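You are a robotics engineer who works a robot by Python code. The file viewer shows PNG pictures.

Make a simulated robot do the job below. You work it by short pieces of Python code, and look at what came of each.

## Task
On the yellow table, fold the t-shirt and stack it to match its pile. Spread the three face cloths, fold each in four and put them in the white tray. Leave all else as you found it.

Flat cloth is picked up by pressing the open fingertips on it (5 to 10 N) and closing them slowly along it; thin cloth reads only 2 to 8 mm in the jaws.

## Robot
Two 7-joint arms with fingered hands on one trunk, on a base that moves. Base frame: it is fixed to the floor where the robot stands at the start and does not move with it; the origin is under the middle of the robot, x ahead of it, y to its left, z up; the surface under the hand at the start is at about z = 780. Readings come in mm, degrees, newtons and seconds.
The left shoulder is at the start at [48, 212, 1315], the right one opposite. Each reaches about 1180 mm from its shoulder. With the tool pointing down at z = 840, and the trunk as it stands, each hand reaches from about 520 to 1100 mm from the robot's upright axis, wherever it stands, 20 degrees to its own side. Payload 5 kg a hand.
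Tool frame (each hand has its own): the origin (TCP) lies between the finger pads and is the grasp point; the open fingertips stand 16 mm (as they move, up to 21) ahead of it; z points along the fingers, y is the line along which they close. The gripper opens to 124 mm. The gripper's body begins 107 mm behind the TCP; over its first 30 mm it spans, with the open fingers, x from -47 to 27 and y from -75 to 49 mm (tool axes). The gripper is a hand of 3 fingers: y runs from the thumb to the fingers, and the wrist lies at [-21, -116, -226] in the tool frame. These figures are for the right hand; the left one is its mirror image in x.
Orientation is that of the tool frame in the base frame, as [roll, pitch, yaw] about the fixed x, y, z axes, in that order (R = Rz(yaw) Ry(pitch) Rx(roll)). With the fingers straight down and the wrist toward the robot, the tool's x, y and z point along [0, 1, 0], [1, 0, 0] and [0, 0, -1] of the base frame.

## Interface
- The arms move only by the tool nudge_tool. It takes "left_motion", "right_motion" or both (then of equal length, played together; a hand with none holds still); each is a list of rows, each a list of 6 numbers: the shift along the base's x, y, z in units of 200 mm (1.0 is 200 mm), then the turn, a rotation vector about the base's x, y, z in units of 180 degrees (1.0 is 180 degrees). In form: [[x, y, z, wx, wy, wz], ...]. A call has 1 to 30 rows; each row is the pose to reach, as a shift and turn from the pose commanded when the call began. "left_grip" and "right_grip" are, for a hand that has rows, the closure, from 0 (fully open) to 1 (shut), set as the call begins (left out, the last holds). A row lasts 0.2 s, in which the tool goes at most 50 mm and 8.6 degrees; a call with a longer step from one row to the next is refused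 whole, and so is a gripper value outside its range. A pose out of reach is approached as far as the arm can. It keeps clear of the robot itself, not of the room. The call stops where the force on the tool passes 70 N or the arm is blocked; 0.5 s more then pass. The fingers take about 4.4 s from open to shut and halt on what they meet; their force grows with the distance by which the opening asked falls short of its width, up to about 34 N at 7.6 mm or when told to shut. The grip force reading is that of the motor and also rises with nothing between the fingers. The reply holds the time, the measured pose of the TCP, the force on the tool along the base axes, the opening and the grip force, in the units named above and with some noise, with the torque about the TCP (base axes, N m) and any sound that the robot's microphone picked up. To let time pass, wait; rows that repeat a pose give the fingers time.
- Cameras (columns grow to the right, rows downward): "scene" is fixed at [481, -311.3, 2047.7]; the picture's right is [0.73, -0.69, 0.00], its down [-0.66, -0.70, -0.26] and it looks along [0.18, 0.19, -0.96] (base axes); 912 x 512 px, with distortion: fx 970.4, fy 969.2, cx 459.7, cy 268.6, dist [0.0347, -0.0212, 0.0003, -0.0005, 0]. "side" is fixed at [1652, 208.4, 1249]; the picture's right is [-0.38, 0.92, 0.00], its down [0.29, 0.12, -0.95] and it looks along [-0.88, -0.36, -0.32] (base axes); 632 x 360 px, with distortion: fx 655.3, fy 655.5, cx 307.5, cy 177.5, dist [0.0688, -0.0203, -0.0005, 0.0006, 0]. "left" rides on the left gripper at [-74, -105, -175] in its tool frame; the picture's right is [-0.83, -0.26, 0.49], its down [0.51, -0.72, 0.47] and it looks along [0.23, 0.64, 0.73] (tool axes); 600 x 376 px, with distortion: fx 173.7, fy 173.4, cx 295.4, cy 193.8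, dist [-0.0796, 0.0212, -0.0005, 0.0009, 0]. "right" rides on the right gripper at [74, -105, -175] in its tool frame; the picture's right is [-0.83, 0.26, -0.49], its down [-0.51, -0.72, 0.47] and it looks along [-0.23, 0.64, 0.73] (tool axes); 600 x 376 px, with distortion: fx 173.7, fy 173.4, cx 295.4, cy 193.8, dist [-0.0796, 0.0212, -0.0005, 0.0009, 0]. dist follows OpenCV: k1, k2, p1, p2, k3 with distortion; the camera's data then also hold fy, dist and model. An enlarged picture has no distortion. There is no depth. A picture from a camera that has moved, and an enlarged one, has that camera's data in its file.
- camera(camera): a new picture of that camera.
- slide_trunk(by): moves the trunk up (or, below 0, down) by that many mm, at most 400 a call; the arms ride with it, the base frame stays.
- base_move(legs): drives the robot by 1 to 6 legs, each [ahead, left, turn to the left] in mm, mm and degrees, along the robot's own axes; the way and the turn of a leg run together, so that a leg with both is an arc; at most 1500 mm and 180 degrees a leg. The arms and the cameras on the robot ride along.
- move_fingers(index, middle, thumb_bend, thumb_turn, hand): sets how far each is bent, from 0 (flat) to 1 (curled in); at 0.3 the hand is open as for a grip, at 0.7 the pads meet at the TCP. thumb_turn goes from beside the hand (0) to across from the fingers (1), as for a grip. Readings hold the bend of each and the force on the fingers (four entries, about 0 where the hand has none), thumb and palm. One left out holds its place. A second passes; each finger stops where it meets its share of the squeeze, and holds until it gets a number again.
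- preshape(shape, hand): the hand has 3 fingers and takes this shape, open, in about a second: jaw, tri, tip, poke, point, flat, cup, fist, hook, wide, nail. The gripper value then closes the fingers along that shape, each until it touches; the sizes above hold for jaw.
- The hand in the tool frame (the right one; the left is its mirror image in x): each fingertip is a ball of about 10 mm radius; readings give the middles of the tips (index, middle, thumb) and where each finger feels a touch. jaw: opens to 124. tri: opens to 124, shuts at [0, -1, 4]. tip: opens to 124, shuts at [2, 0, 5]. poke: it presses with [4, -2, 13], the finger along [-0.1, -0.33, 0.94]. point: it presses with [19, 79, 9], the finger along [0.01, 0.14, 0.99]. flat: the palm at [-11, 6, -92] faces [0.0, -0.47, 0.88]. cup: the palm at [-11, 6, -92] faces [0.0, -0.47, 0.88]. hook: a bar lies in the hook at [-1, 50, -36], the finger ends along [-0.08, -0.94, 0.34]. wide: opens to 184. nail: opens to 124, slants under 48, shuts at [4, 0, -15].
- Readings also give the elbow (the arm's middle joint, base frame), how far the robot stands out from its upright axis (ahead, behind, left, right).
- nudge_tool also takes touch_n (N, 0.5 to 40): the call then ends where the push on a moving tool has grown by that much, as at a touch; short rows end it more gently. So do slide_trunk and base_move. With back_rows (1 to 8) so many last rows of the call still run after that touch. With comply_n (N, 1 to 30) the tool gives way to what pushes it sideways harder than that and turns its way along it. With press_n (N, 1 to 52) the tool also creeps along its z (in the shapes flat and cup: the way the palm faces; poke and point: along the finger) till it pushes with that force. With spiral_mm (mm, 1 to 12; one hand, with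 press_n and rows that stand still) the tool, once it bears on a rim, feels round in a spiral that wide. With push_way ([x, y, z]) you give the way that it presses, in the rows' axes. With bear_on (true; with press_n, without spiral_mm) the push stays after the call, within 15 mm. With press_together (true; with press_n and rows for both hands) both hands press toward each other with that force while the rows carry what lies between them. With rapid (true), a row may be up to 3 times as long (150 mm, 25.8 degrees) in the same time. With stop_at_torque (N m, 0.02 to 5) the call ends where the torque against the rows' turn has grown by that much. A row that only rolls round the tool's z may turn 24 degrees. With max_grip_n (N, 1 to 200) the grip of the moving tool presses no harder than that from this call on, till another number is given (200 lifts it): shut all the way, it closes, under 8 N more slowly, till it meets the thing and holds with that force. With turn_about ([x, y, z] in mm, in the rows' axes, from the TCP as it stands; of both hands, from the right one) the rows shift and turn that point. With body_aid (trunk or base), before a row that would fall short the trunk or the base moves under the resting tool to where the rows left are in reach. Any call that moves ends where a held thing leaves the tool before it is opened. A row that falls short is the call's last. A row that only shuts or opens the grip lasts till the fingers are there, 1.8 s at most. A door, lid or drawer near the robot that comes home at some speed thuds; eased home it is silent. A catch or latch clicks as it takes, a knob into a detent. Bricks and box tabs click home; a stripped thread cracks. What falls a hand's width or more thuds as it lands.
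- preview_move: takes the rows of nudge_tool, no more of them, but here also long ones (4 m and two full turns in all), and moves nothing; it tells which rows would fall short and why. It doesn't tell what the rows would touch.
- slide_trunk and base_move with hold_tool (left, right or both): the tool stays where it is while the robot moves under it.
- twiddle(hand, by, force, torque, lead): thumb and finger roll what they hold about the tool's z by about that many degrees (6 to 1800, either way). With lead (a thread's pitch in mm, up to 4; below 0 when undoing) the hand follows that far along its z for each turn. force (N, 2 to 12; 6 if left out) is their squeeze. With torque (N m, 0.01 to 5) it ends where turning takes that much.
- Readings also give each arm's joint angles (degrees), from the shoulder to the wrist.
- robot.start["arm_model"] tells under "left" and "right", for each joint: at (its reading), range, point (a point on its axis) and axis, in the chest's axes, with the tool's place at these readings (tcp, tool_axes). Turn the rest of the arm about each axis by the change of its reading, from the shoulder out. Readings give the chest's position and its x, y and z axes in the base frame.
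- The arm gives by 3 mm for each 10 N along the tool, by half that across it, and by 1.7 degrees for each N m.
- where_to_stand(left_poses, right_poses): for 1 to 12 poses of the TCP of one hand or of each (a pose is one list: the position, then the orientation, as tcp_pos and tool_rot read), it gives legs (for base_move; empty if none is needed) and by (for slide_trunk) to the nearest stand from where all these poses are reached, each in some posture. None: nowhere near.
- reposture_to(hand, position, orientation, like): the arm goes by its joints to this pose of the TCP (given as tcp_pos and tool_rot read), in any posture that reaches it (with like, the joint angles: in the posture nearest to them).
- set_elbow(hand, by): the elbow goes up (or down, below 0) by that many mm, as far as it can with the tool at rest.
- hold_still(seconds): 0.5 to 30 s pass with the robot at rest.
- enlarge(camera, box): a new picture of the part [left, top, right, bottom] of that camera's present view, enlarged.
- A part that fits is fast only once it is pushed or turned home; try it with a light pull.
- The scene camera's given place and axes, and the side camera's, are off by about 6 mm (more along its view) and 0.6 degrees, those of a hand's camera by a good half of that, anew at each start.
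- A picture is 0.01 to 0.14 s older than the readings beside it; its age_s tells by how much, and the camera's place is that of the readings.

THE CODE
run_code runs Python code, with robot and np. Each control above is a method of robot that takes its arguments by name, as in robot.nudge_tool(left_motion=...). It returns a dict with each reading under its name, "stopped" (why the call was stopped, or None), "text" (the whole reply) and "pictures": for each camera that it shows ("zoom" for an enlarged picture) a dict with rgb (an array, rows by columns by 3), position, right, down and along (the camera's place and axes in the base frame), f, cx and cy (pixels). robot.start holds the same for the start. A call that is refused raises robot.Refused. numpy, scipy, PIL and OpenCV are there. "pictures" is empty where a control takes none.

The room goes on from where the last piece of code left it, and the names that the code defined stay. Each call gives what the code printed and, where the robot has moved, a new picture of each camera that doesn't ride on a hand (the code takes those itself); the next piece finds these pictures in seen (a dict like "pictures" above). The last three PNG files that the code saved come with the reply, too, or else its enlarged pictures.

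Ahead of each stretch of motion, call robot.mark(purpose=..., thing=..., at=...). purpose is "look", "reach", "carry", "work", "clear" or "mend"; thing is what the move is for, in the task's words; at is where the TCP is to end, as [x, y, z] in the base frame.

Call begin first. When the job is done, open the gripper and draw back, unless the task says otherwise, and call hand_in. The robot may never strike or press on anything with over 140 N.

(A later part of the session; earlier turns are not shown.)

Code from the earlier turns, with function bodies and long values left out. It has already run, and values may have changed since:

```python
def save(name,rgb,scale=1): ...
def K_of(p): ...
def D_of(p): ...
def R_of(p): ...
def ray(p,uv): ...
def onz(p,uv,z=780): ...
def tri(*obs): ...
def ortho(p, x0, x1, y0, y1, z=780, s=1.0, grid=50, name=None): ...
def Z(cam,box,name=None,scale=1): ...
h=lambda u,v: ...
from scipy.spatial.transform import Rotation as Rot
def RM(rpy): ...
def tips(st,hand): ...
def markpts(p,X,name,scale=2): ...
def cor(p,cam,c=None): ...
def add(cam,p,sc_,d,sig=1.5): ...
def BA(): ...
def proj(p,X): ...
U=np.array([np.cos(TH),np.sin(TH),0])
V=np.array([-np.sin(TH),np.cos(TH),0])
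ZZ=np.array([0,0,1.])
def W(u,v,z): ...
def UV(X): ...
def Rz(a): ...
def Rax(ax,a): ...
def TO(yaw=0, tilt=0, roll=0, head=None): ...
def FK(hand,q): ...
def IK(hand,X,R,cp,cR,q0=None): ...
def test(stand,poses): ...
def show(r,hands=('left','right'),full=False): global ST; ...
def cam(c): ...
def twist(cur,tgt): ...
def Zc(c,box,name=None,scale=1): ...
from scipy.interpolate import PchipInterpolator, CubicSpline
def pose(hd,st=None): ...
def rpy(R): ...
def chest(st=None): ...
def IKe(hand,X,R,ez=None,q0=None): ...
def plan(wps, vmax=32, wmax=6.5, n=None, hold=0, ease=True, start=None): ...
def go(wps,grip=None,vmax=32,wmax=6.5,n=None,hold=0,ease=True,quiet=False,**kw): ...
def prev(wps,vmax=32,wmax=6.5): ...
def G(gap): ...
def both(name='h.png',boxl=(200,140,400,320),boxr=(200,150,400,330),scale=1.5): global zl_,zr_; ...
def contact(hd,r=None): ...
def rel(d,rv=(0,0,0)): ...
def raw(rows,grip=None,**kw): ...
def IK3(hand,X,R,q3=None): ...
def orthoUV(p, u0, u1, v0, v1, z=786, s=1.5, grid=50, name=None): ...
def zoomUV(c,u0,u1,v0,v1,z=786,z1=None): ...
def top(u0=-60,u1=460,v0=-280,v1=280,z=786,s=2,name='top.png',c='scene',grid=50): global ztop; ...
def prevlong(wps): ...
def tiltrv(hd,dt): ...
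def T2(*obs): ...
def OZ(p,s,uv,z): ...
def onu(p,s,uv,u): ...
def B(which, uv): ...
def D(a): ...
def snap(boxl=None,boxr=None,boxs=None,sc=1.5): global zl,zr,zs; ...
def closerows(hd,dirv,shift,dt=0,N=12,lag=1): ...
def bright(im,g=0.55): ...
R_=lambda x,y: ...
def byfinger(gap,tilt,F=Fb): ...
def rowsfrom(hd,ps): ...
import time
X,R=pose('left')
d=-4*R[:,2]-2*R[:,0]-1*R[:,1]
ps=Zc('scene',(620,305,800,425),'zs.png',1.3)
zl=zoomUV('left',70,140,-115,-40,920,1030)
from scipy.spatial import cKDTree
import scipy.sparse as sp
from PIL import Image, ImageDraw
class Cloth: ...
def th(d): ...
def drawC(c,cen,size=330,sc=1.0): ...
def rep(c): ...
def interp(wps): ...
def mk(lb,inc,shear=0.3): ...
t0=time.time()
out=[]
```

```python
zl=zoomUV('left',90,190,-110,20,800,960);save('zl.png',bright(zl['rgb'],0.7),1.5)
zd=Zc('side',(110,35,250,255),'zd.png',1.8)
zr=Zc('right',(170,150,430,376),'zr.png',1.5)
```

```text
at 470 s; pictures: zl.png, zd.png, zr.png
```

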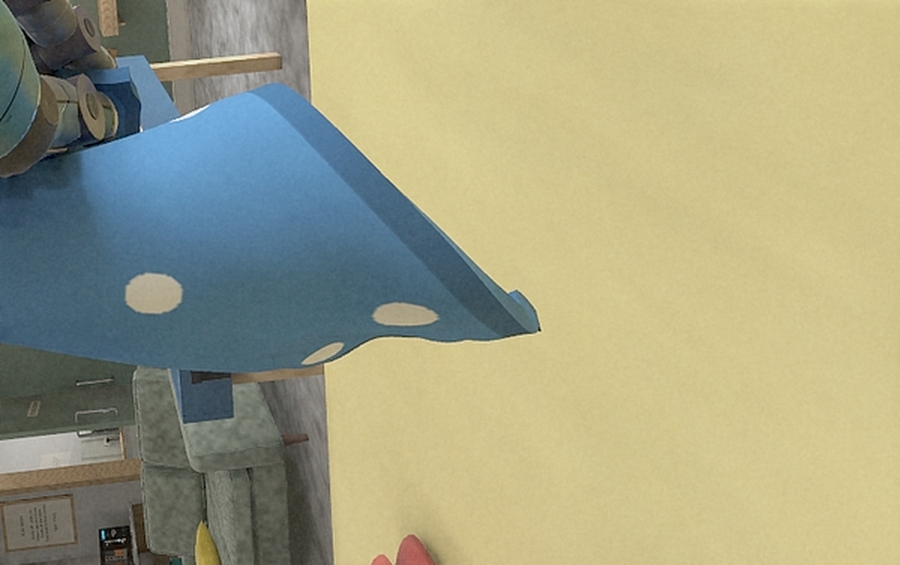

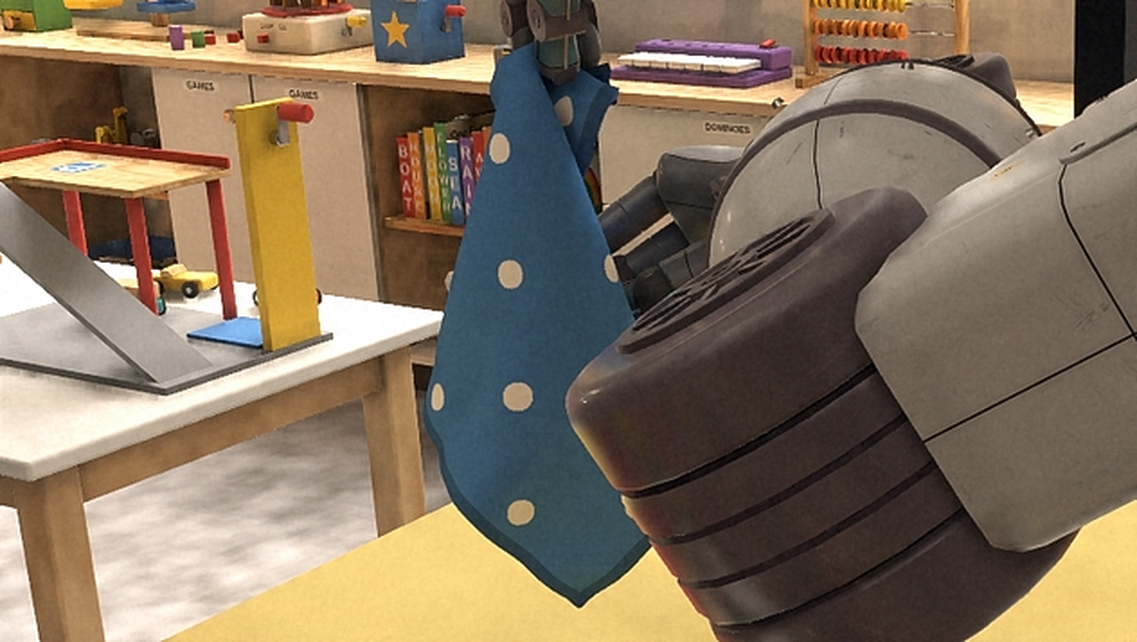

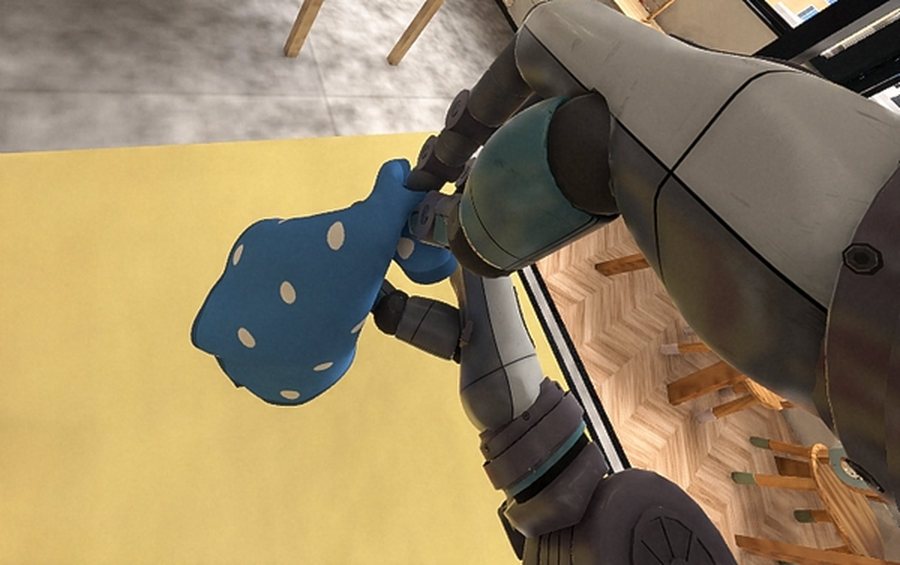

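```python
print('A',T2((zl,1.5,(540,330)),(zd,1.8,(580,605))),'dot',T2((zl,1.5,(322,353)),(zd,1.8,(520,512))))
def mk(lb,inc,shear=0.3,L=240,P=None):
    c=Cloth(lb,L=L,shear=shear);loc=np.outer(c.ab[:,0]-42,[1,0,0])+np.outer(c.ab[:,1]-10,[0,-np.cos(np.radians(inc)),np.sin(np.radians(inc))])+[0,0,8]
    P=P or (W(80,10,1122),TO(0,8));c.x=P[0]+loc@P[1].T;idx=np.where((abs(c.ab[:,0]-42)<15)&(c.ab[:,1]<20))[0];c.pins['right']=(idx,loc[idx])
    c.step(2.5,interp({'right':[P,P]}));return c
out=[]
for lb,inc,sh in ((15,20,.3),(18,20,.3),(18,20,.02),(22,20,.005)):
    c=mk(lb,inc,sh);print(lb,inc,end='');rep(c);out.append(drawC(c,W(80,10,970)))
save('sim.png',np.hstack(out))
```

```text
A (array([171., -12., 838.]), [1.7, 1.7]) dot (array([189., -32., 894.]), [0.8, 0.8])
15 20   B [  38.   -0. 1118.] tipdir 293;   D [ 20.  -3. 952.] tipdir 237;   A [129.  18. 819.] tipdir 3;   C [ 53. -10. 885.] tipdir 333;
18 20   B [  38.    2. 1121.] tipdir 282;   D [ 15.  -5. 955.] tipdir 239;   A [137.  18. 820.] tipdir 0;   C [ 50.  -4. 885.] tipdir 338;
18 20   B [  38.    1. 1120.] tipdir 292;   D [ 16. -22. 955.] tipdir 267;   A [134.  31. 797.] tipdir 56;   C [ 36. -27. 888.] tipdir 303;
22 20   B [  38.   -1. 1118.] tipdir 290;   D [ 33. -40. 953.] tipdir 285;   A [143.  45. 782.] tipdir 112;   C [ 53. -36. 886.] tipdir 357;
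at 470 s; pictures: sim.png
```

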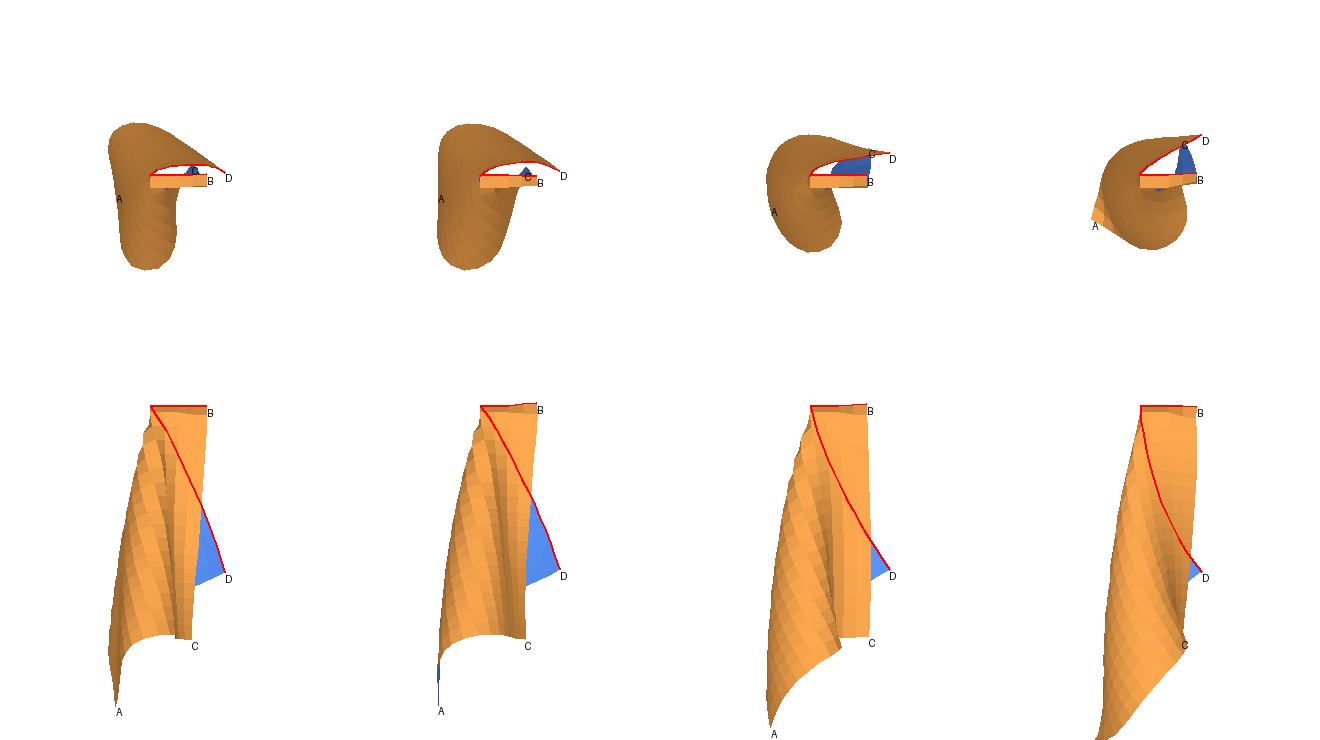

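```python
import copy
XL0,RL0=pose('left');XR0,RR0=pose('right')
def prep(lb,sh=0.3,L=236,inc=20):
    c=mk(lb,inc,sh,L,(XR0,RR0))
    loc=np.outer(L-c.ab[:,0],[0.93,0,-0.37])+np.outer(c.ab[:,1],[0.37,0,0.93])+[-29,0,-9]
    idx=np.where((abs(loc[:,0]-2)<17)&(abs(loc[:,2]-2)<13))[0]
    m=loc[idx].mean(0);Rf=Rot.align_vectors(c.x[idx]-c.x[idx].mean(0),loc[idx]-m)[0].as_matrix();Xf=c.x[idx].mean(0)-Rf@m
    c.pins['left']=(idx,loc[idx]);c.step(1.0,interp({'right':[(XR0,RR0)]*2,'left':[(Xf,Rf),(XL0,RL0)]}));c.step(0.6,interp({'right':[(XR0,RR0)]*2,'left':[(XL0,RL0)]*2}));return c
base={k:prep(*k) for k in ((18,.3),(15,.3),(23,.3),(20,.05))}
def trial(wl,wr,after=None,keys=None,T=3.0):
    out=[];res=[]
    for k in keys or base:
        c=copy.deepcopy(base[k]);c.step(T,interp({'left':[(XL0,RL0)]+wl,'right':[(XR0,RR0)]+wr}));del c.pins['right']
        c.step(1.0,interp({'left':[wl[-1]]*2}));e=wl[-1]
        if after: c.step(1.5,interp({'left':[e]+after}));e=after[-1]
        c.step(1.5,interp({'left':[e]*2}));print(k,end='');rep(c);out.append(drawC(c,e[0]-150*ZZ));res.append(c)
    return np.hstack(out),res
wl=[(W(75,20,1030),TO(-55,5,50)),(W(110,70,1090),TO(-70,-5,30)),(W(150,40,1125),TO(-75,-10,10))]
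wr=[(W(125,-65,1115),TO(-38,5,15)),(W(90,-70,1070),TO(-38,0,40)),(W(70,-20,1010),TO(-38,0,60))]
a,res=trial(wl,wr);save('sim.png',a)
b,res=trial([(XL0,RL0)],[(XR0,RR0)],after=[(W(120,0,1125),TO(-75,-10,10))],T=0.2);save('sim2.png',b)
```

```text
(18, 0.3)   B [107.  99. 982.] tipdir 186;   D [ 137.   67. 1127.] tipdir 207;   A [203.   4. 917.] tipdir 139;   C [182.  78. 827.] tipdir 140;
(15, 0.3)   B [101.  85. 978.] tipdir 199;   D [ 136.   66. 1125.] tipdir 211;   A [189.   0. 914.] tipdir 132;   C [185.  85. 829.] tipdir 150;
(23, 0.3)   B [162.  55. 981.] tipdir 46;   D [ 145.   70. 1129.] tipdir 179;   A [203.  69. 921.] tipdir 175;   C [111.  15. 827.] tipdir 242;
(20, 0.05)   B [125.  93. 956.] tipdir 173;   D [ 137.   67. 1127.] tipdir 204;   A [209.  15. 917.] tipdir 148;   C [164.  62. 812.] tipdir 142;
(18, 0.3)   B [169.  18. 937.] tipdir 52;   D [ 125.   29. 1127.] tipdir 189;   A [107. -41. 916.] tipdir 234;   C [ 93.  -7. 826.] tipdir 295;
(15, 0.3)   B [ 43.  47. 947.] tipdir 178;   D [ 105.   25. 1125.] tipdir 214;   A [ 89. -12. 912.] tipdir 207;   C [162.  30. 827.] tipdir 139;
(23, 0.3)   B [148.  81. 952.] tipdir 104;   D [ 118.   30. 1130.] tipdir 170;   A [ 96. -42. 919.] tipdir 238;   C [117.  -7. 826.] tipdir 324;
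(20, 0.05)   B [ 50. -10. 938.] tipdir 329;   D [ 107.   27. 1128.] tipdir 202;   A [107.  28. 916.] tipdir 159;   C [159. -15. 815.] tipdir 84;
at 470 s; pictures: sim.png, sim2.png
```

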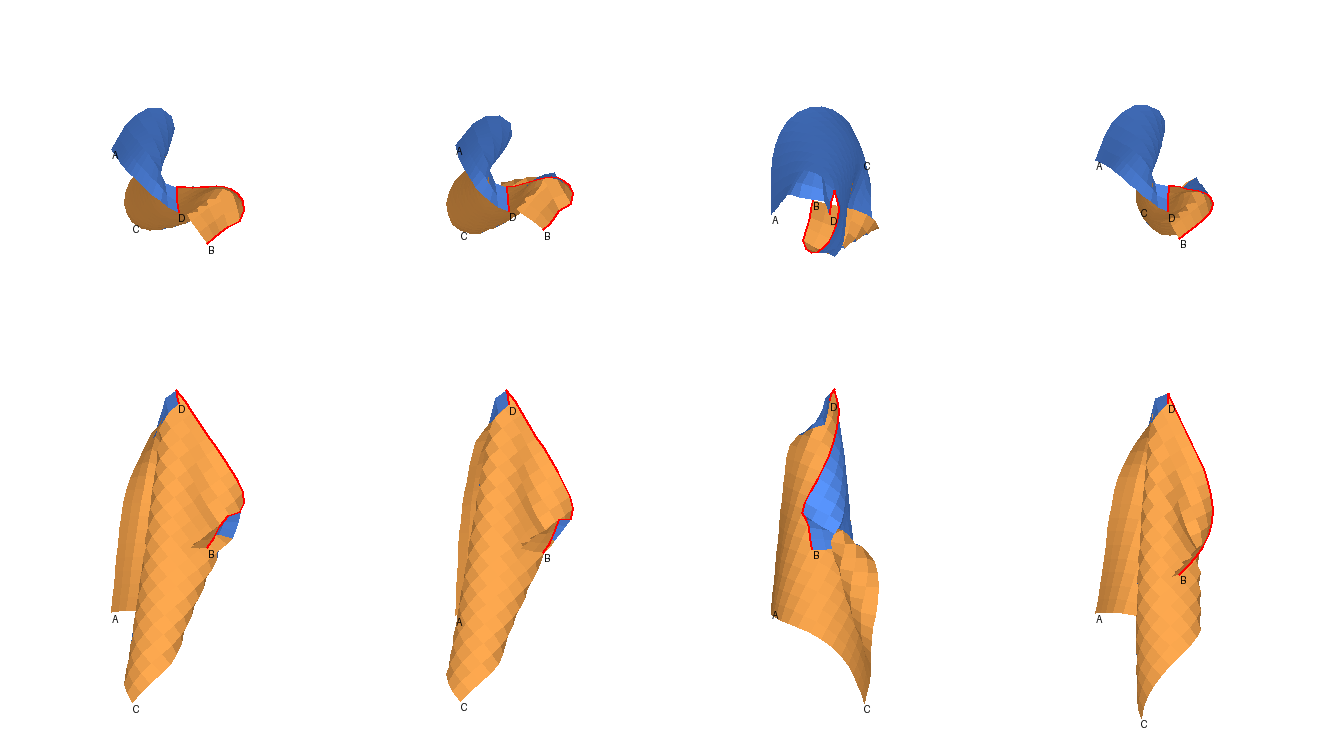

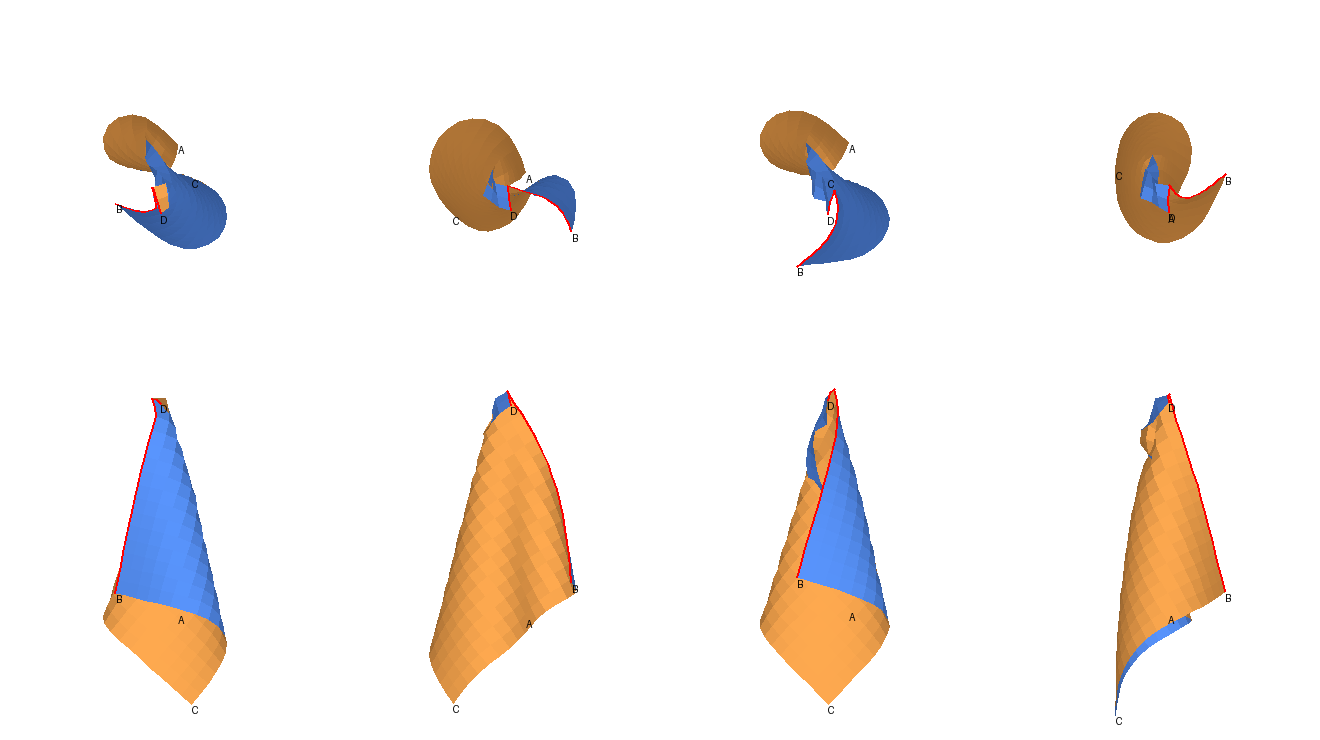

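```python
b0={k:mk(k[0],k[2],k[1],236,(W(80,10,1122),TO(0,8))) for k in ((16,.3,20),(20,.1,45))}
def flap(c):
    I=c.I;p=c.x[I[-2,1]];e2=c.x[I[-5,0]]-c.x[I[-1,0]];e1=c.x[I[-1,4]]-c.x[I[-1,0]];n=np.cross(e2,e1);return th(n),np.degrees(np.arcsin(e2[2]/np.linalg.norm(e2)))
out=[]
for k,c0 in b0.items():
    row=[]
    for tilt,roll in ((8,0),(8,-30),(8,-55),(35,-30),(35,-55),(-20,-45)):
        c=copy.deepcopy(c0);P=(W(80,10,1122),TO(0,tilt,roll));c.step(1.0,interp({'right':[(W(80,10,1122),TO(0,8)),P]}));c.step(1.5,interp({'right':[P,P]}))
        print(k,tilt,roll,np.round(flap(c)),end='');rep(c);row.append(drawC(c,W(80,10,970),size=260,sc=0.8))
    out.append(np.hstack(row))
save('sim.png',np.vstack(out))
```

```text
(16, 0.3, 20) 8 0 [146.  68.]   B [  38.    1. 1120.] tipdir 287;   D [ 17.  -3. 957.] tipdir 237;   A [130.  17. 824.] tipdir 0;   C [ 52.  -8. 889.] tipdir 338;
(16, 0.3, 20) 8 -30 [183.  69.]   B [  40.    0. 1137.] tipdir 272;   D [ 34. -37. 945.] tipdir 287;   A [111.  44. 820.] tipdir 41;   C [ 20. -48. 909.] tipdir 344;
(16, 0.3, 20) 8 -55 [229.  70.]   B [  46.   -2. 1147.] tipdir 272;   D [ 60. -61. 940.] tipdir 327;   A [ 74.  60. 822.] tipdir 73;   C [ 56. -54. 919.] tipdir 29;
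(16, 0.3, 20) 35 -30 [153.  66.]   B [  39.    2. 1135.] tipdir 265;   D [ 14. -26. 960.] tipdir 245;   A [121.   8. 821.] tipdir 12;   C [ 34. -29. 901.] tipdir 356;
(16, 0.3, 20) 35 -55 [149.  70.]   B [  43.    3. 1143.] tipdir 271;   D [ 21. -23. 952.] tipdir 238;   A [102.  29. 820.] tipdir 34;   C [ 48. -28. 909.] tipdir 29;
(16, 0.3, 20) -20 -45 [211.  80.]   B [  46.  -10. 1141.] tipdir 306;   D [ 79. -26. 937.] tipdir 300;   A [ 66.  60. 823.] tipdir 94;   C [ 59. -83. 926.] tipdir 9;
(20, 0.1, 45) 8 0 [150.  60.]   B [  38.    5. 1123.] tipdir 268;   D [  8.  -9. 967.] tipdir 242;   A [141.   5. 820.] tipdir 18;   C [ 42.  -8. 889.] tipdir 334;
(20, 0.1, 45) 8 -30 [184.  63.]   B [  42.   -2. 1137.] tipdir 274;   D [ 30. -52. 956.] tipdir 277;   A [118.  40. 815.] tipdir 75;   C [ 35. -48. 906.] tipdir 8;
(20, 0.1, 45) 8 -55 [214.  66.]   B [  50.   -7. 1146.] tipdir 290;   D [ 54. -67. 948.] tipdir 306;   A [ 76.  61. 816.] tipdir 139;   C [ 73. -47. 915.] tipdir 56;
(20, 0.1, 45) 35 -30 [169.  60.]   B [  44.   -5. 1137.] tipdir 298;   D [ 20. -43. 965.] tipdir 264;   A [130.  15. 817.] tipdir 49;   C [ 19. -40. 904.] tipdir 348;
(20, 0.1, 45) 35 -55 [178.  64.]   B [  50.   -6. 1144.] tipdir 315;   D [ 27. -56. 959.] tipdir 269;   A [105.  35. 816.] tipdir 78;   C [ 40. -43. 911.] tipdir 25;
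(20, 0.1, 45) -20 -45 [199.  76.]   B [  48.   -9. 1143.] tipdir 288;   D [ 59. -38. 938.] tipdir 291;   A [ 79.  67. 817.] tipdir 125;   C [ 65. -67. 917.] tipdir 37;
at 470 s; pictures: sim.png
```

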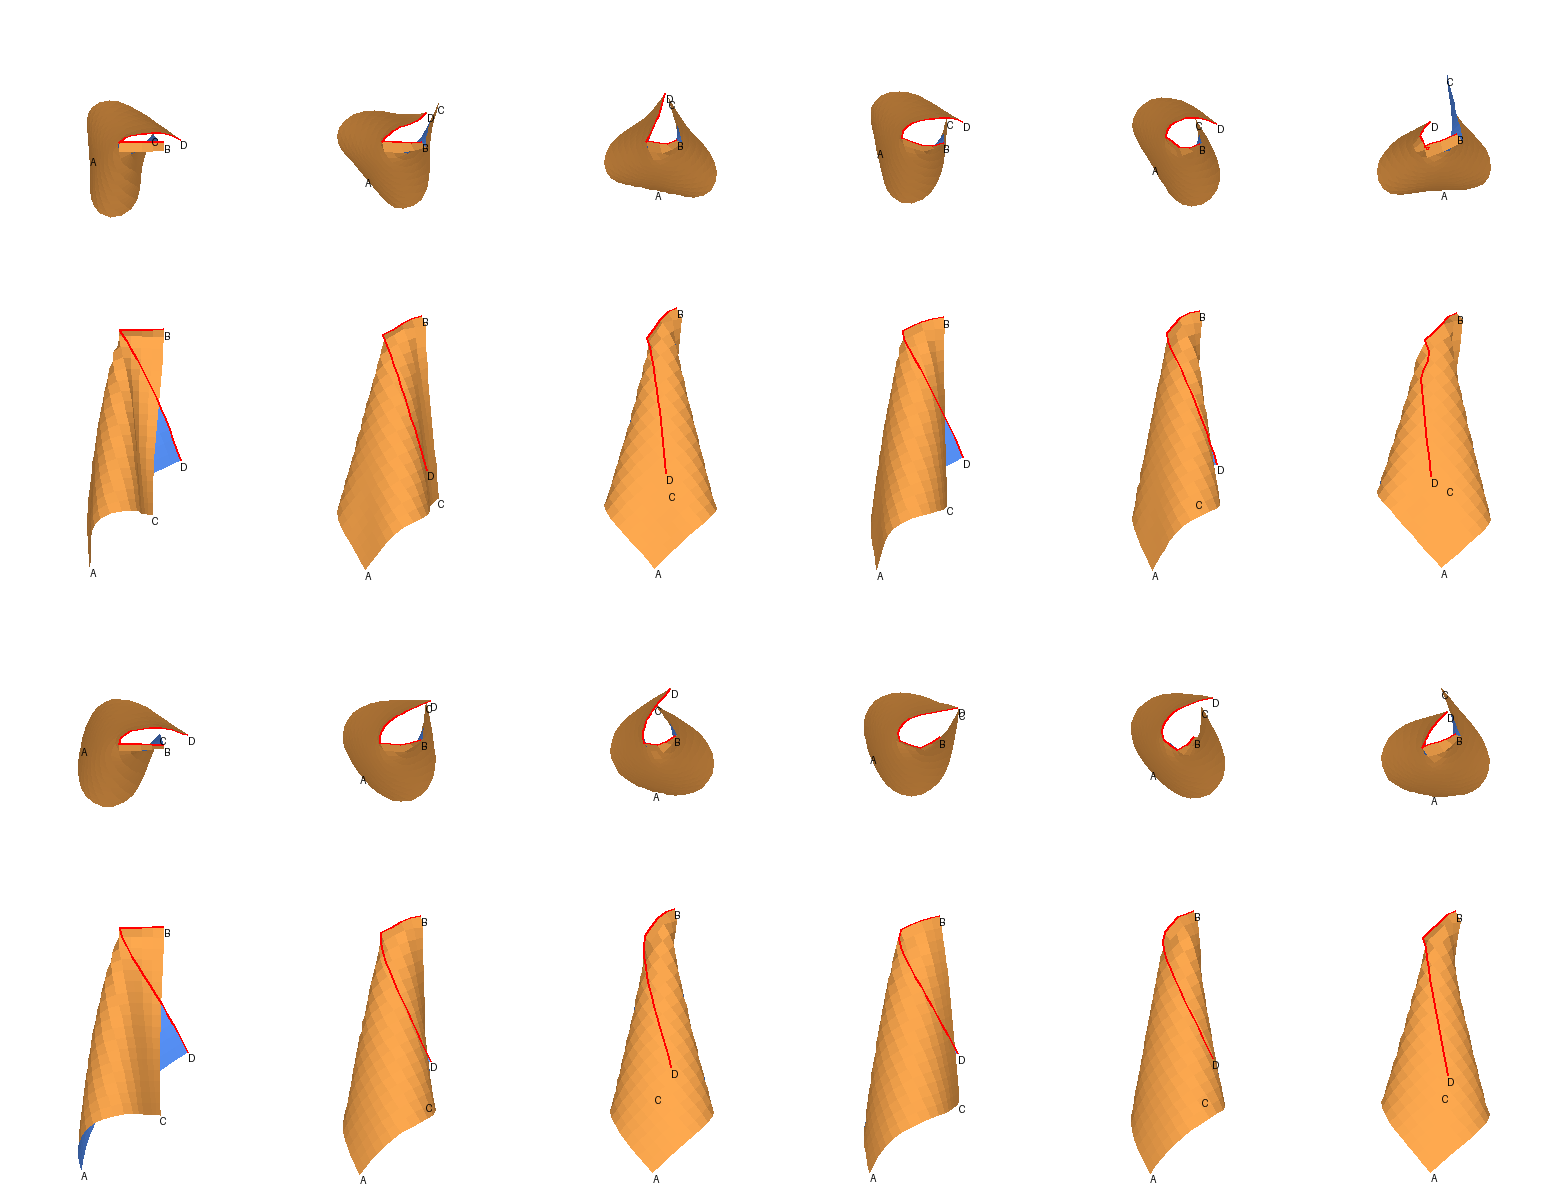

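```python
robot.mark(purpose='mend',thing='blue face cloth: let the wrongly faced corner go, to take it from its other face',at=W(330,-20,990).tolist())
X,R=pose('left')
ps_=[(X,R),(X,R),(X-2*R[:,2],R),(X-7*R[:,2]+1*R[:,1],R),(X-18*R[:,2]+3*R[:,1],R),(X-36*R[:,2]+6*R[:,1],R),(W(58,-38,995),TO(-44,9,60)),(W(45,-12,997),TO(-45,8,57)),(W(42,10,997),TO(-46,7,54)),(W(43,22,996),TO(-46,6,52))]
r=raw({'left':rowsfrom('left',ps_)},grip={'left':G(36)})
ps=Zc('scene',(620,305,800,425),'zs.png',1.3)
```

```text
t 472.8 stopped: None | base [893.0, 454.6, -94.4]
  left uvz [ 43.5  21.9 995.8] rot [170.6, -51.9, -43.6] F [0.4, 0.1, -0.9] gap 37.2 gF 0.0 ff [0.0, 0.0, 0.0, 0.0, 0.1, 0.0] elb [1175.0, -16.9, 1067.1] q [76.2, 16.3, -75.7, 106.2, -3.2, -86.4, 14.9]
at 473 s; pictures: scene, side, zs.png
```

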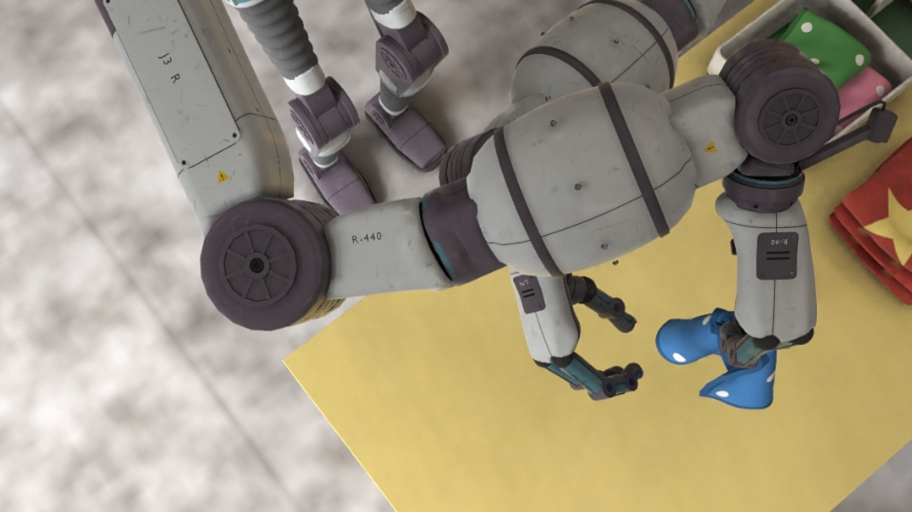

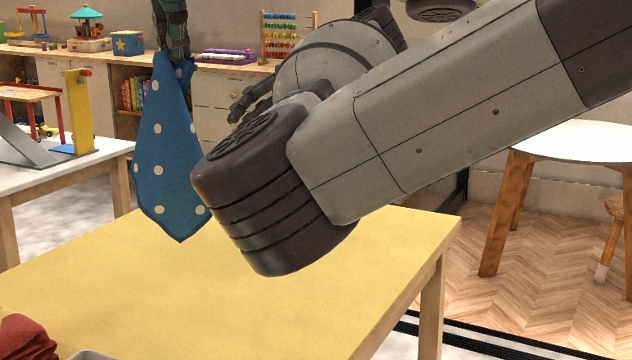

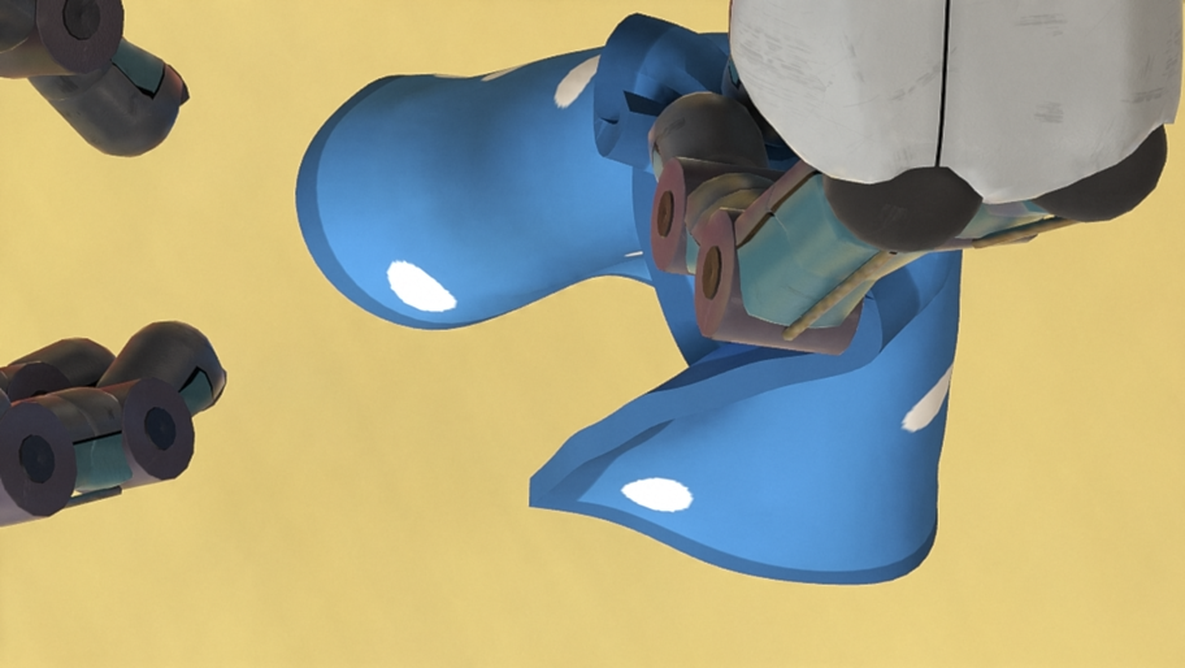

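```python
def planE(wps,N,ease=2.6):
    # wps: {hand:[(u,v,z,yaw,tilt,roll),...]} first = present pose; spline in these numbers
    S={h:np.array(w,float) for h,w in wps.items()}
    seg=np.max([np.maximum(np.linalg.norm(np.diff(a[:,:3],axis=0),axis=1)/32,np.linalg.norm(np.diff(a[:,3:],axis=0),axis=1)/6.5) for a in S.values()],axis=0)
    t=np.r_[0,np.cumsum(np.maximum(seg,1e-3))]
    w=np.minimum(1,np.minimum(np.arange(1,N+1),np.arange(N,0,-1))/ease);s=np.cumsum(w)/w.sum()*t[-1];out={}
    for h,a in S.items():
        p=PchipInterpolator(t,a)(s);X0,R0=pose(h);rows=[];last=np.zeros(3);Rl=R0;Xl=X0;mr=mx=0
        for q in p:
            X=W(*q[:3]);R=TO(*q[3:]);rv=Rot.from_matrix(R@R0.T).as_rotvec(degrees=True);n=np.linalg.norm(rv)
            if n>1 and np.linalg.norm(rv*(1-360/n)-last)<np.linalg.norm(rv-last): rv=rv*(1-360/n)
            mr=max(mr,np.degrees(Rot.from_matrix(R@Rl.T).magnitude()));mx=max(mx,np.linalg.norm(X-Xl));Rl,Xl,last=R,X,rv
            rows.append(np.r_[(X-X0)/200,rv/180].tolist())
        out[h]=rows;print(h,'max step',round(mx,1),round(mr,1))
    return out
IK3('right',W(110,0,1122),TO(135,0,-30));IK3('left',W(272,-15,1005),TO(-22,0,-58));IK3('left',W(140,30,965),TO(-27,0,-62))
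wE={'right':[(120,-45,1122,-38,8,0),(117,-35,1122,2,7,-3),(114,-22,1122,46,4,-12),(112,-10,1122,92,2,-22),(110,0,1122,135,0,-30)],
    'left':[(43,22,996,-46,6,52),(75,105,980,-45,4,28),(180,150,968,-38,2,-4),(272,92,985,-28,0,-36),(272,-15,1005,-22,0,-58)]}
rows=planE(wE,28)
r=robot.preview_move(left_motion=rows['left'],right_motion=rows['right']);print(r['text'])
```

```text
right err 0.0 q [  97.   36.  -68.   84.  116.  -76. -100.] elbow [-324.  311. 1238.] bulge [-159.  122. 1290.] wrist [ -39.  -15. 1328.]
left  err 0.0 q [ 84.  49. -75.  80. 136. -43.  -4.] elbow [ 688.  413. 1176.] bulge [ 581.  183. 1136.] wrist [ 503.   17. 1106.]
left  err 0.0 q [ 79.  41. -75.  84. 132. -37.  -1.] elbow [ 640.  388. 1129.] bulge [ 488.  185. 1084.] wrist [ 379.   38. 1052.]
right max step 2.0 6.7
left max step 19.6 5.0
every row is in reach
left fingertips at the last pose, as now bent (base frame): [[947.0, -359.0, 1010.0], [959.0, -365.0, 989.0], [978.0, -311.0, 1003.0]]
right fingertips at the last pose, as now bent (base frame): [[809.0, -302.0, 1112.0], [817.0, -322.0, 1127.0], [799.0, -318.0, 1119.0]]
at 477 s; pictures: scene, side
```

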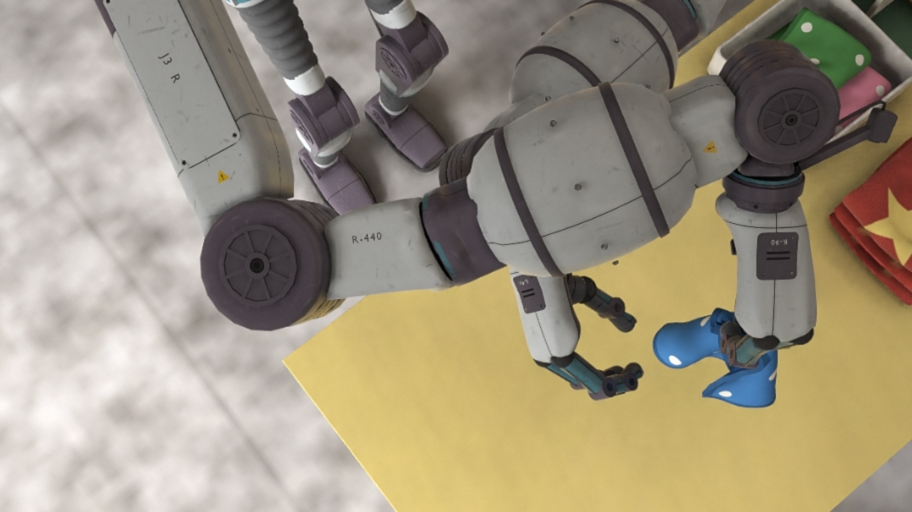

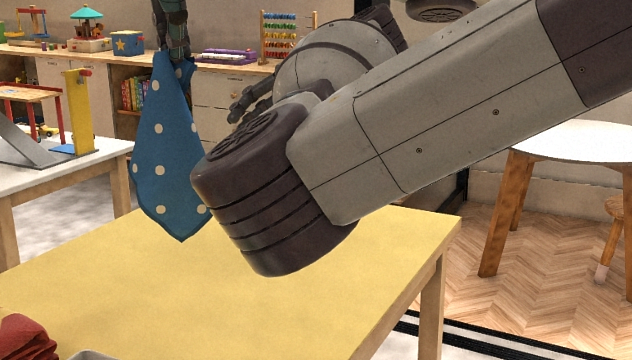

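```python
robot.mark(purpose='reach',thing='blue face cloth, the corner next to the held one',at=W(142,30,965).tolist())
r=raw(rows)
ps=zoomUV('scene',20,230,-100,120,900,1000);save('zs.png',ps['rgb'],1.3)
zl=zoomUV('left',40,190,-80,90,830,1130);save('zl.png',bright(zl['rgb'],0.7),1.5)
zr=Zc('right',(130,120,430,376),'zr.png',1.5)
```

```text
t 483.1 stopped: None | base [893.0, 454.6, -94.4]
  right uvz [ 110.6    0.2 1122.2] rot [179.6, 30.1, 129.9] F [-0.3, 0.0, -0.2] gap 0.0 gF 33.6 ff [0.1, 0.1, 0.1, 0.0, 0.0, 0.1] elb [413.9, 37.1, 1206.0] q [91.6, 33.6, -60.3, 84.0, 110.8, -80.1, -98.1]
  left uvz [ 272.5  -14.6 1005.1] rot [179.8, 58.1, -27.4] F [-1.1, 0.2, -0.7] gap 37.2 gF 0.0 ff [0.0, 0.0, 0.0, 0.0, 0.1, 0.0] elb [1330.0, 87.2, 1015.8] q [58.0, 33.0, -25.8, 80.2, 96.6, -67.0, 10.1]
at 484 s; pictures: scene, side, zs.png, zl.png, zr.png
```

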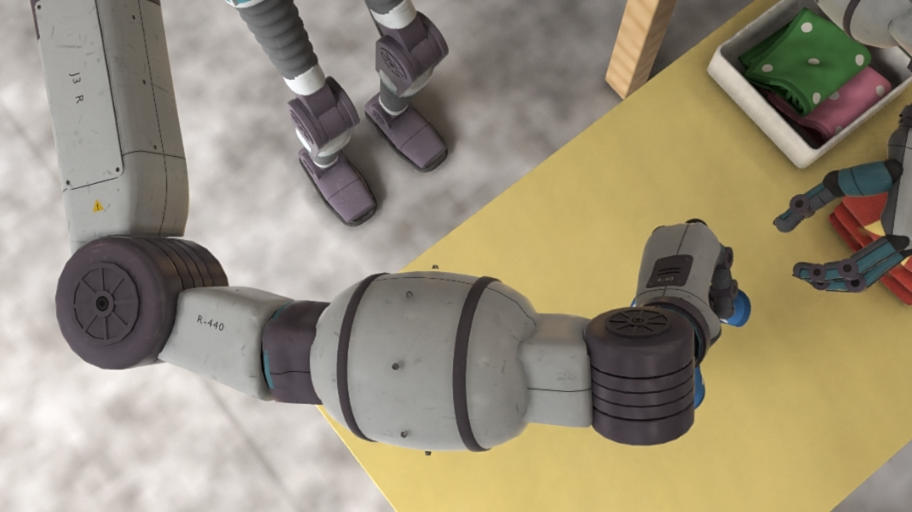

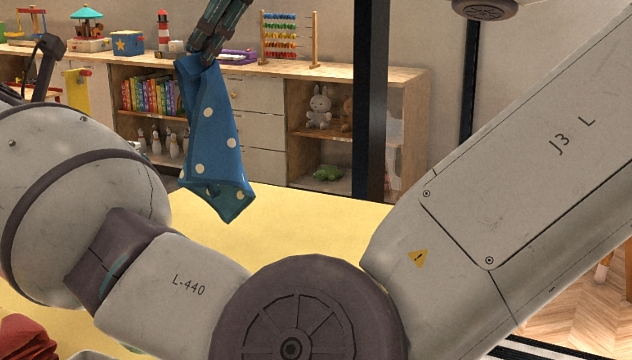

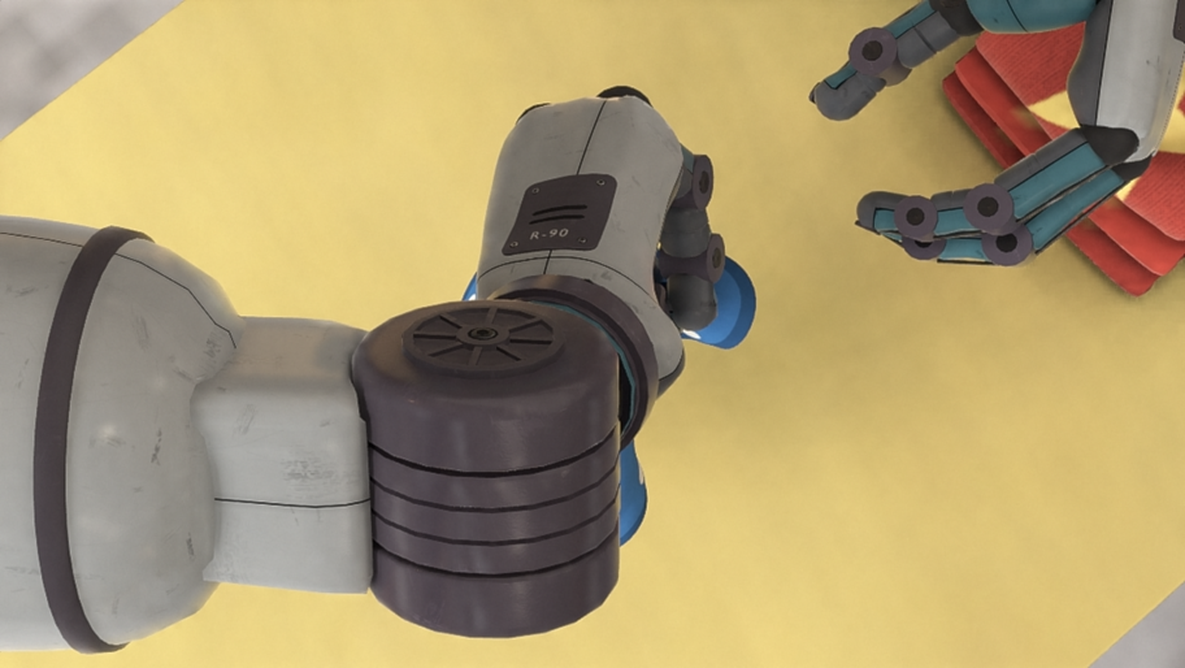

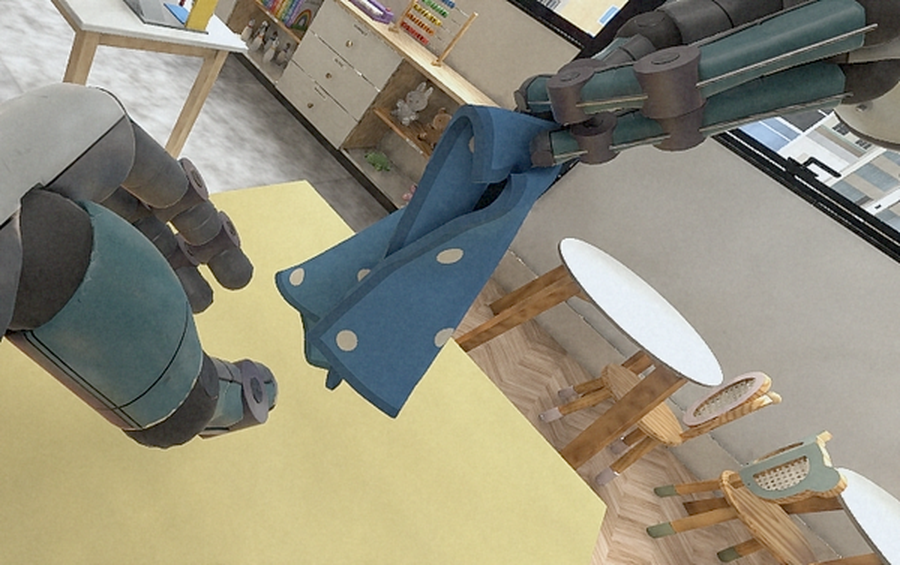

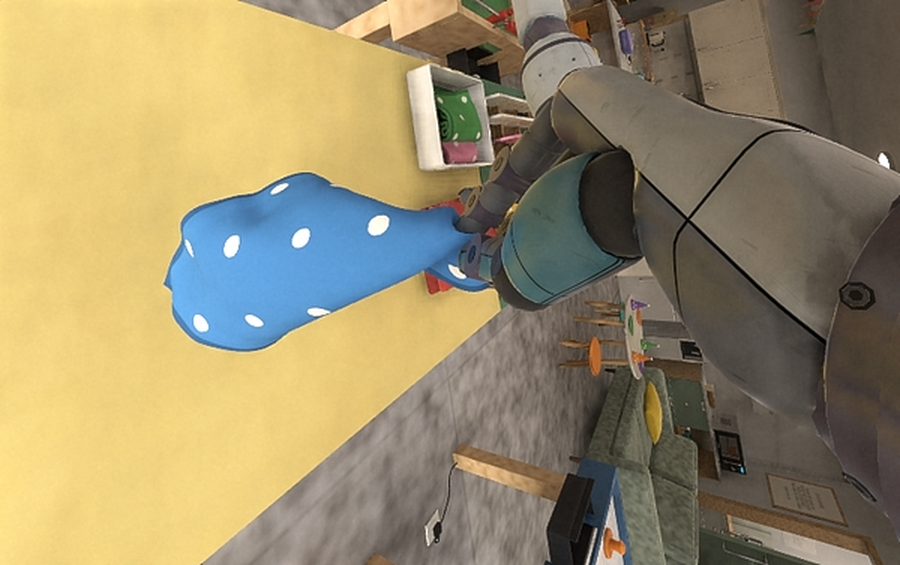

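```python
zl=zoomUV('left',80,170,-40,70,880,1010);save('zl.png',bright(zl['rgb'],0.7),1.5)
zd=Zc('side',(155,120,275,230));save('zd.png',bright(zd['rgb'],0.7),1.5)
zd2=Zc('side',(155,40,275,230));save('zd2.png',bright(zd2['rgb'],0.7),1.5)
```

```text
at 484 s; pictures: zl.png, zd.png, zd2.png
```

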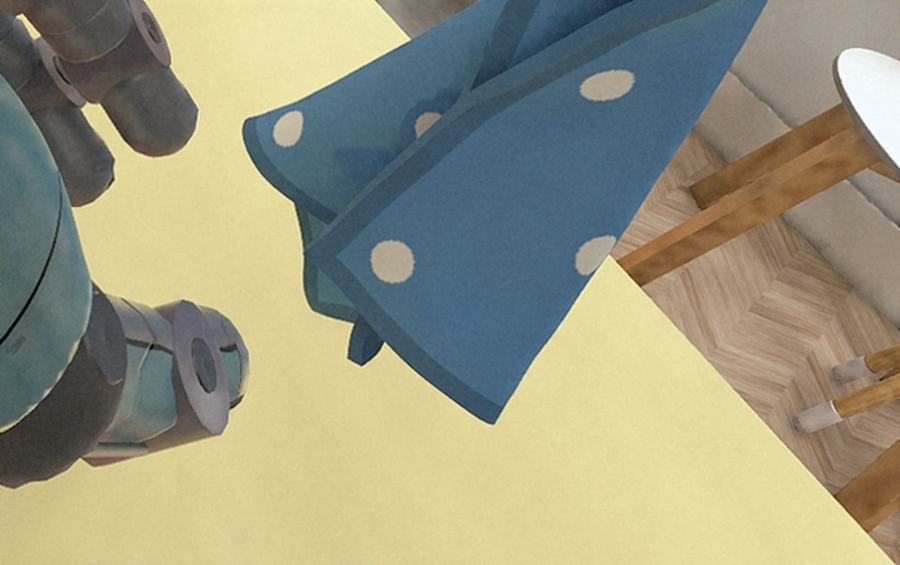

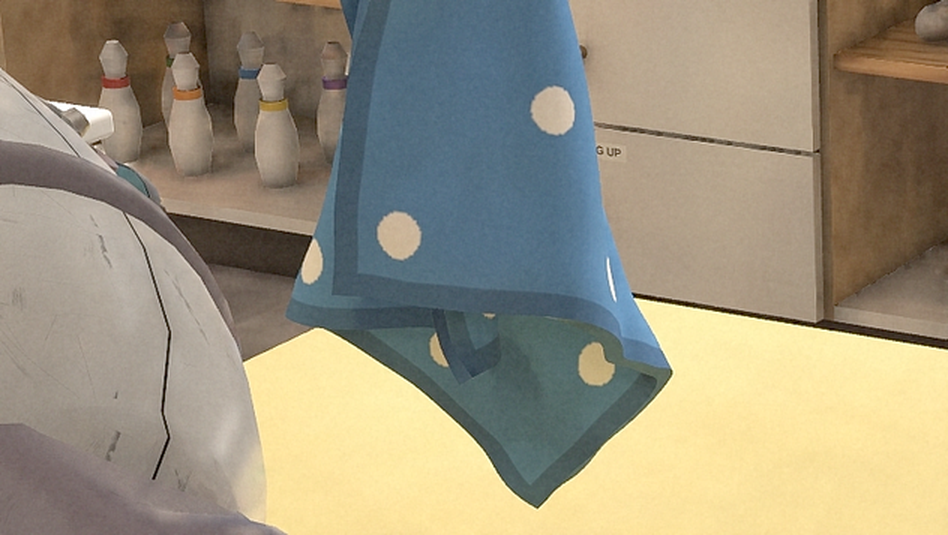

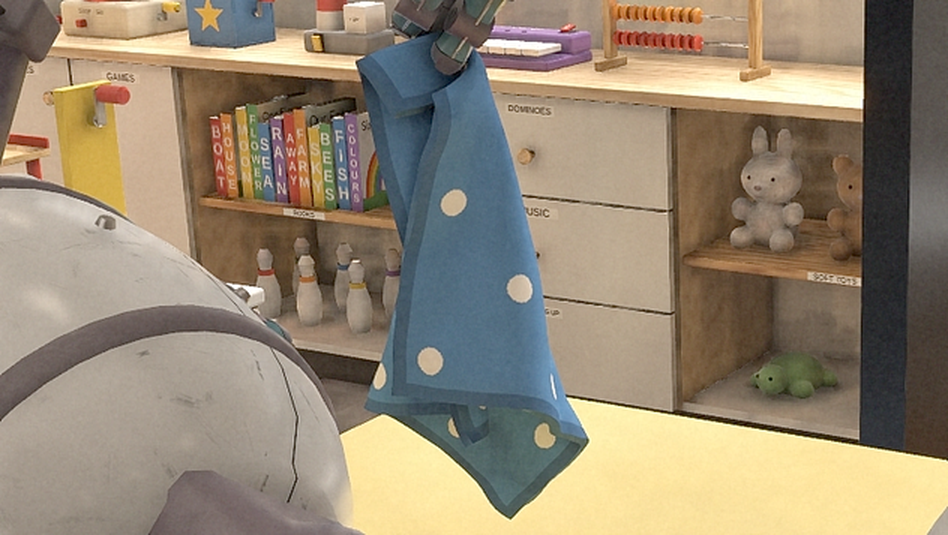

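```python
pts={}
for nm,a,b in (('tip',(316,263),(333,294)),('dot',(392,261),(399,235)),('dot2',(597,255),(553,110)),('Ctip',(362,366),(461,383)),('lobeCdot',(288,128),(310,262)),('lobeC',(245,125),(287,317)),('lowapex',(494,423),(615,335))):
    p,e=T2((zl,1.5,a),(zd,1.5,b));pts[nm]=p;print(nm,p,e)
p,e=T2((zl,1.5,(607,85)),(zd2,1.5,(454,203)));pts['dot3']=p;print('dot3',p,e)
d=W(*pts['dot']);n=np.cross(W(*pts['dot3'])-d,d-W(*pts['tip']));n/=np.linalg.norm(n);print('normal',th(n),n[2])
n=np.cross(W(*pts['dot3'])-d,W(*pts['dot2'])-d);n/=np.linalg.norm(n);print('normal2',th(n),n[2])
print(np.linalg.norm(pts['dot3']-pts['dot']),np.linalg.norm(pts['dot2']-pts['dot']),np.linalg.norm(pts['tip']-pts['dot']))
```

```text
tip [162.  -6. 939.] [1.4, 1.4]
dot [149.   9. 955.] [0.1, 0.1]
dot2 [114.  45. 991.] [0.4, 0.4]
Ctip [141.  25. 908.] [1.7, 1.7]
lobeCdot [106. -61. 924.] [0.2, 0.2]
lobeC [ 96. -80. 899.] [0.2, 0.2]
lowapex [117.  66. 921.] [0.4, 0.4]
dot3 [ 122.   12. 1036.] [0.4, 0.4]
normal 298.01894664218725 -0.2668275016362708
normal2 303.56274378109225 -0.24916959773252673
85.43418519538885 61.78187436457395 25.495097567963924
at 484 s; pictures: none, as the robot has not moved
```

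```python
Rg=TO(-46,-10,-64);Xg=W(146.5,4.5,963)
for i,nm in enumerate('xyz'): print(nm,(UV(Xg+100*Rg[:,i])-UV(Xg)).round(0))
IK3('left',Xg,Rg);IK3('left',Xg,Rg,-50);IK3('left',Xg-50*Rg[:,2]-4*Rg[:,1],Rg)
print(UV(Xg-50*Rg[:,2]-4*Rg[:,1]))
for nm,p in pts.items(): print(nm,(Rg.T@(W(*p)-Xg)).round(0))
```

```text
x [ 42. -21. -89.]
y [-71. -68. -17.]
z [-57.  70. -43.]
left  err 0.0 q [ 67.  14. -26.  59.  91. -91.   2.] elbow [ 451.  355. 1021.] bulge [ 401.  103. 1045.] wrist [ 366.  -78. 1062.]
left  err 0.0 q [ 74.  23. -50.  59. 113. -79.  -0.] elbow [ 512.  340. 1074.] bulge [ 427.   97. 1067.] wrist [ 366.  -78. 1062.]
left  err 0.0 q [ 72.  14. -26.  50.  93. -93.  -1.] elbow [ 452.  328. 1058.] bulge [ 420.   74. 1073.] wrist [ 397. -111. 1084.]
[177.8 -27.7 985.3]
tip [30.  0. -6.]
dot [ 7. -3.  5.]
dot2 [-47. -10.  35.]
Ctip [42. -1. 41.]
lobeCdot [31. 80. -6.]
lobeC [ 53. 105.  -3.]
lowapex [ 12. -14.  78.]
dot3 [-76.  -0. -12.]
at 484 s; pictures: none, as the robot has not moved
```

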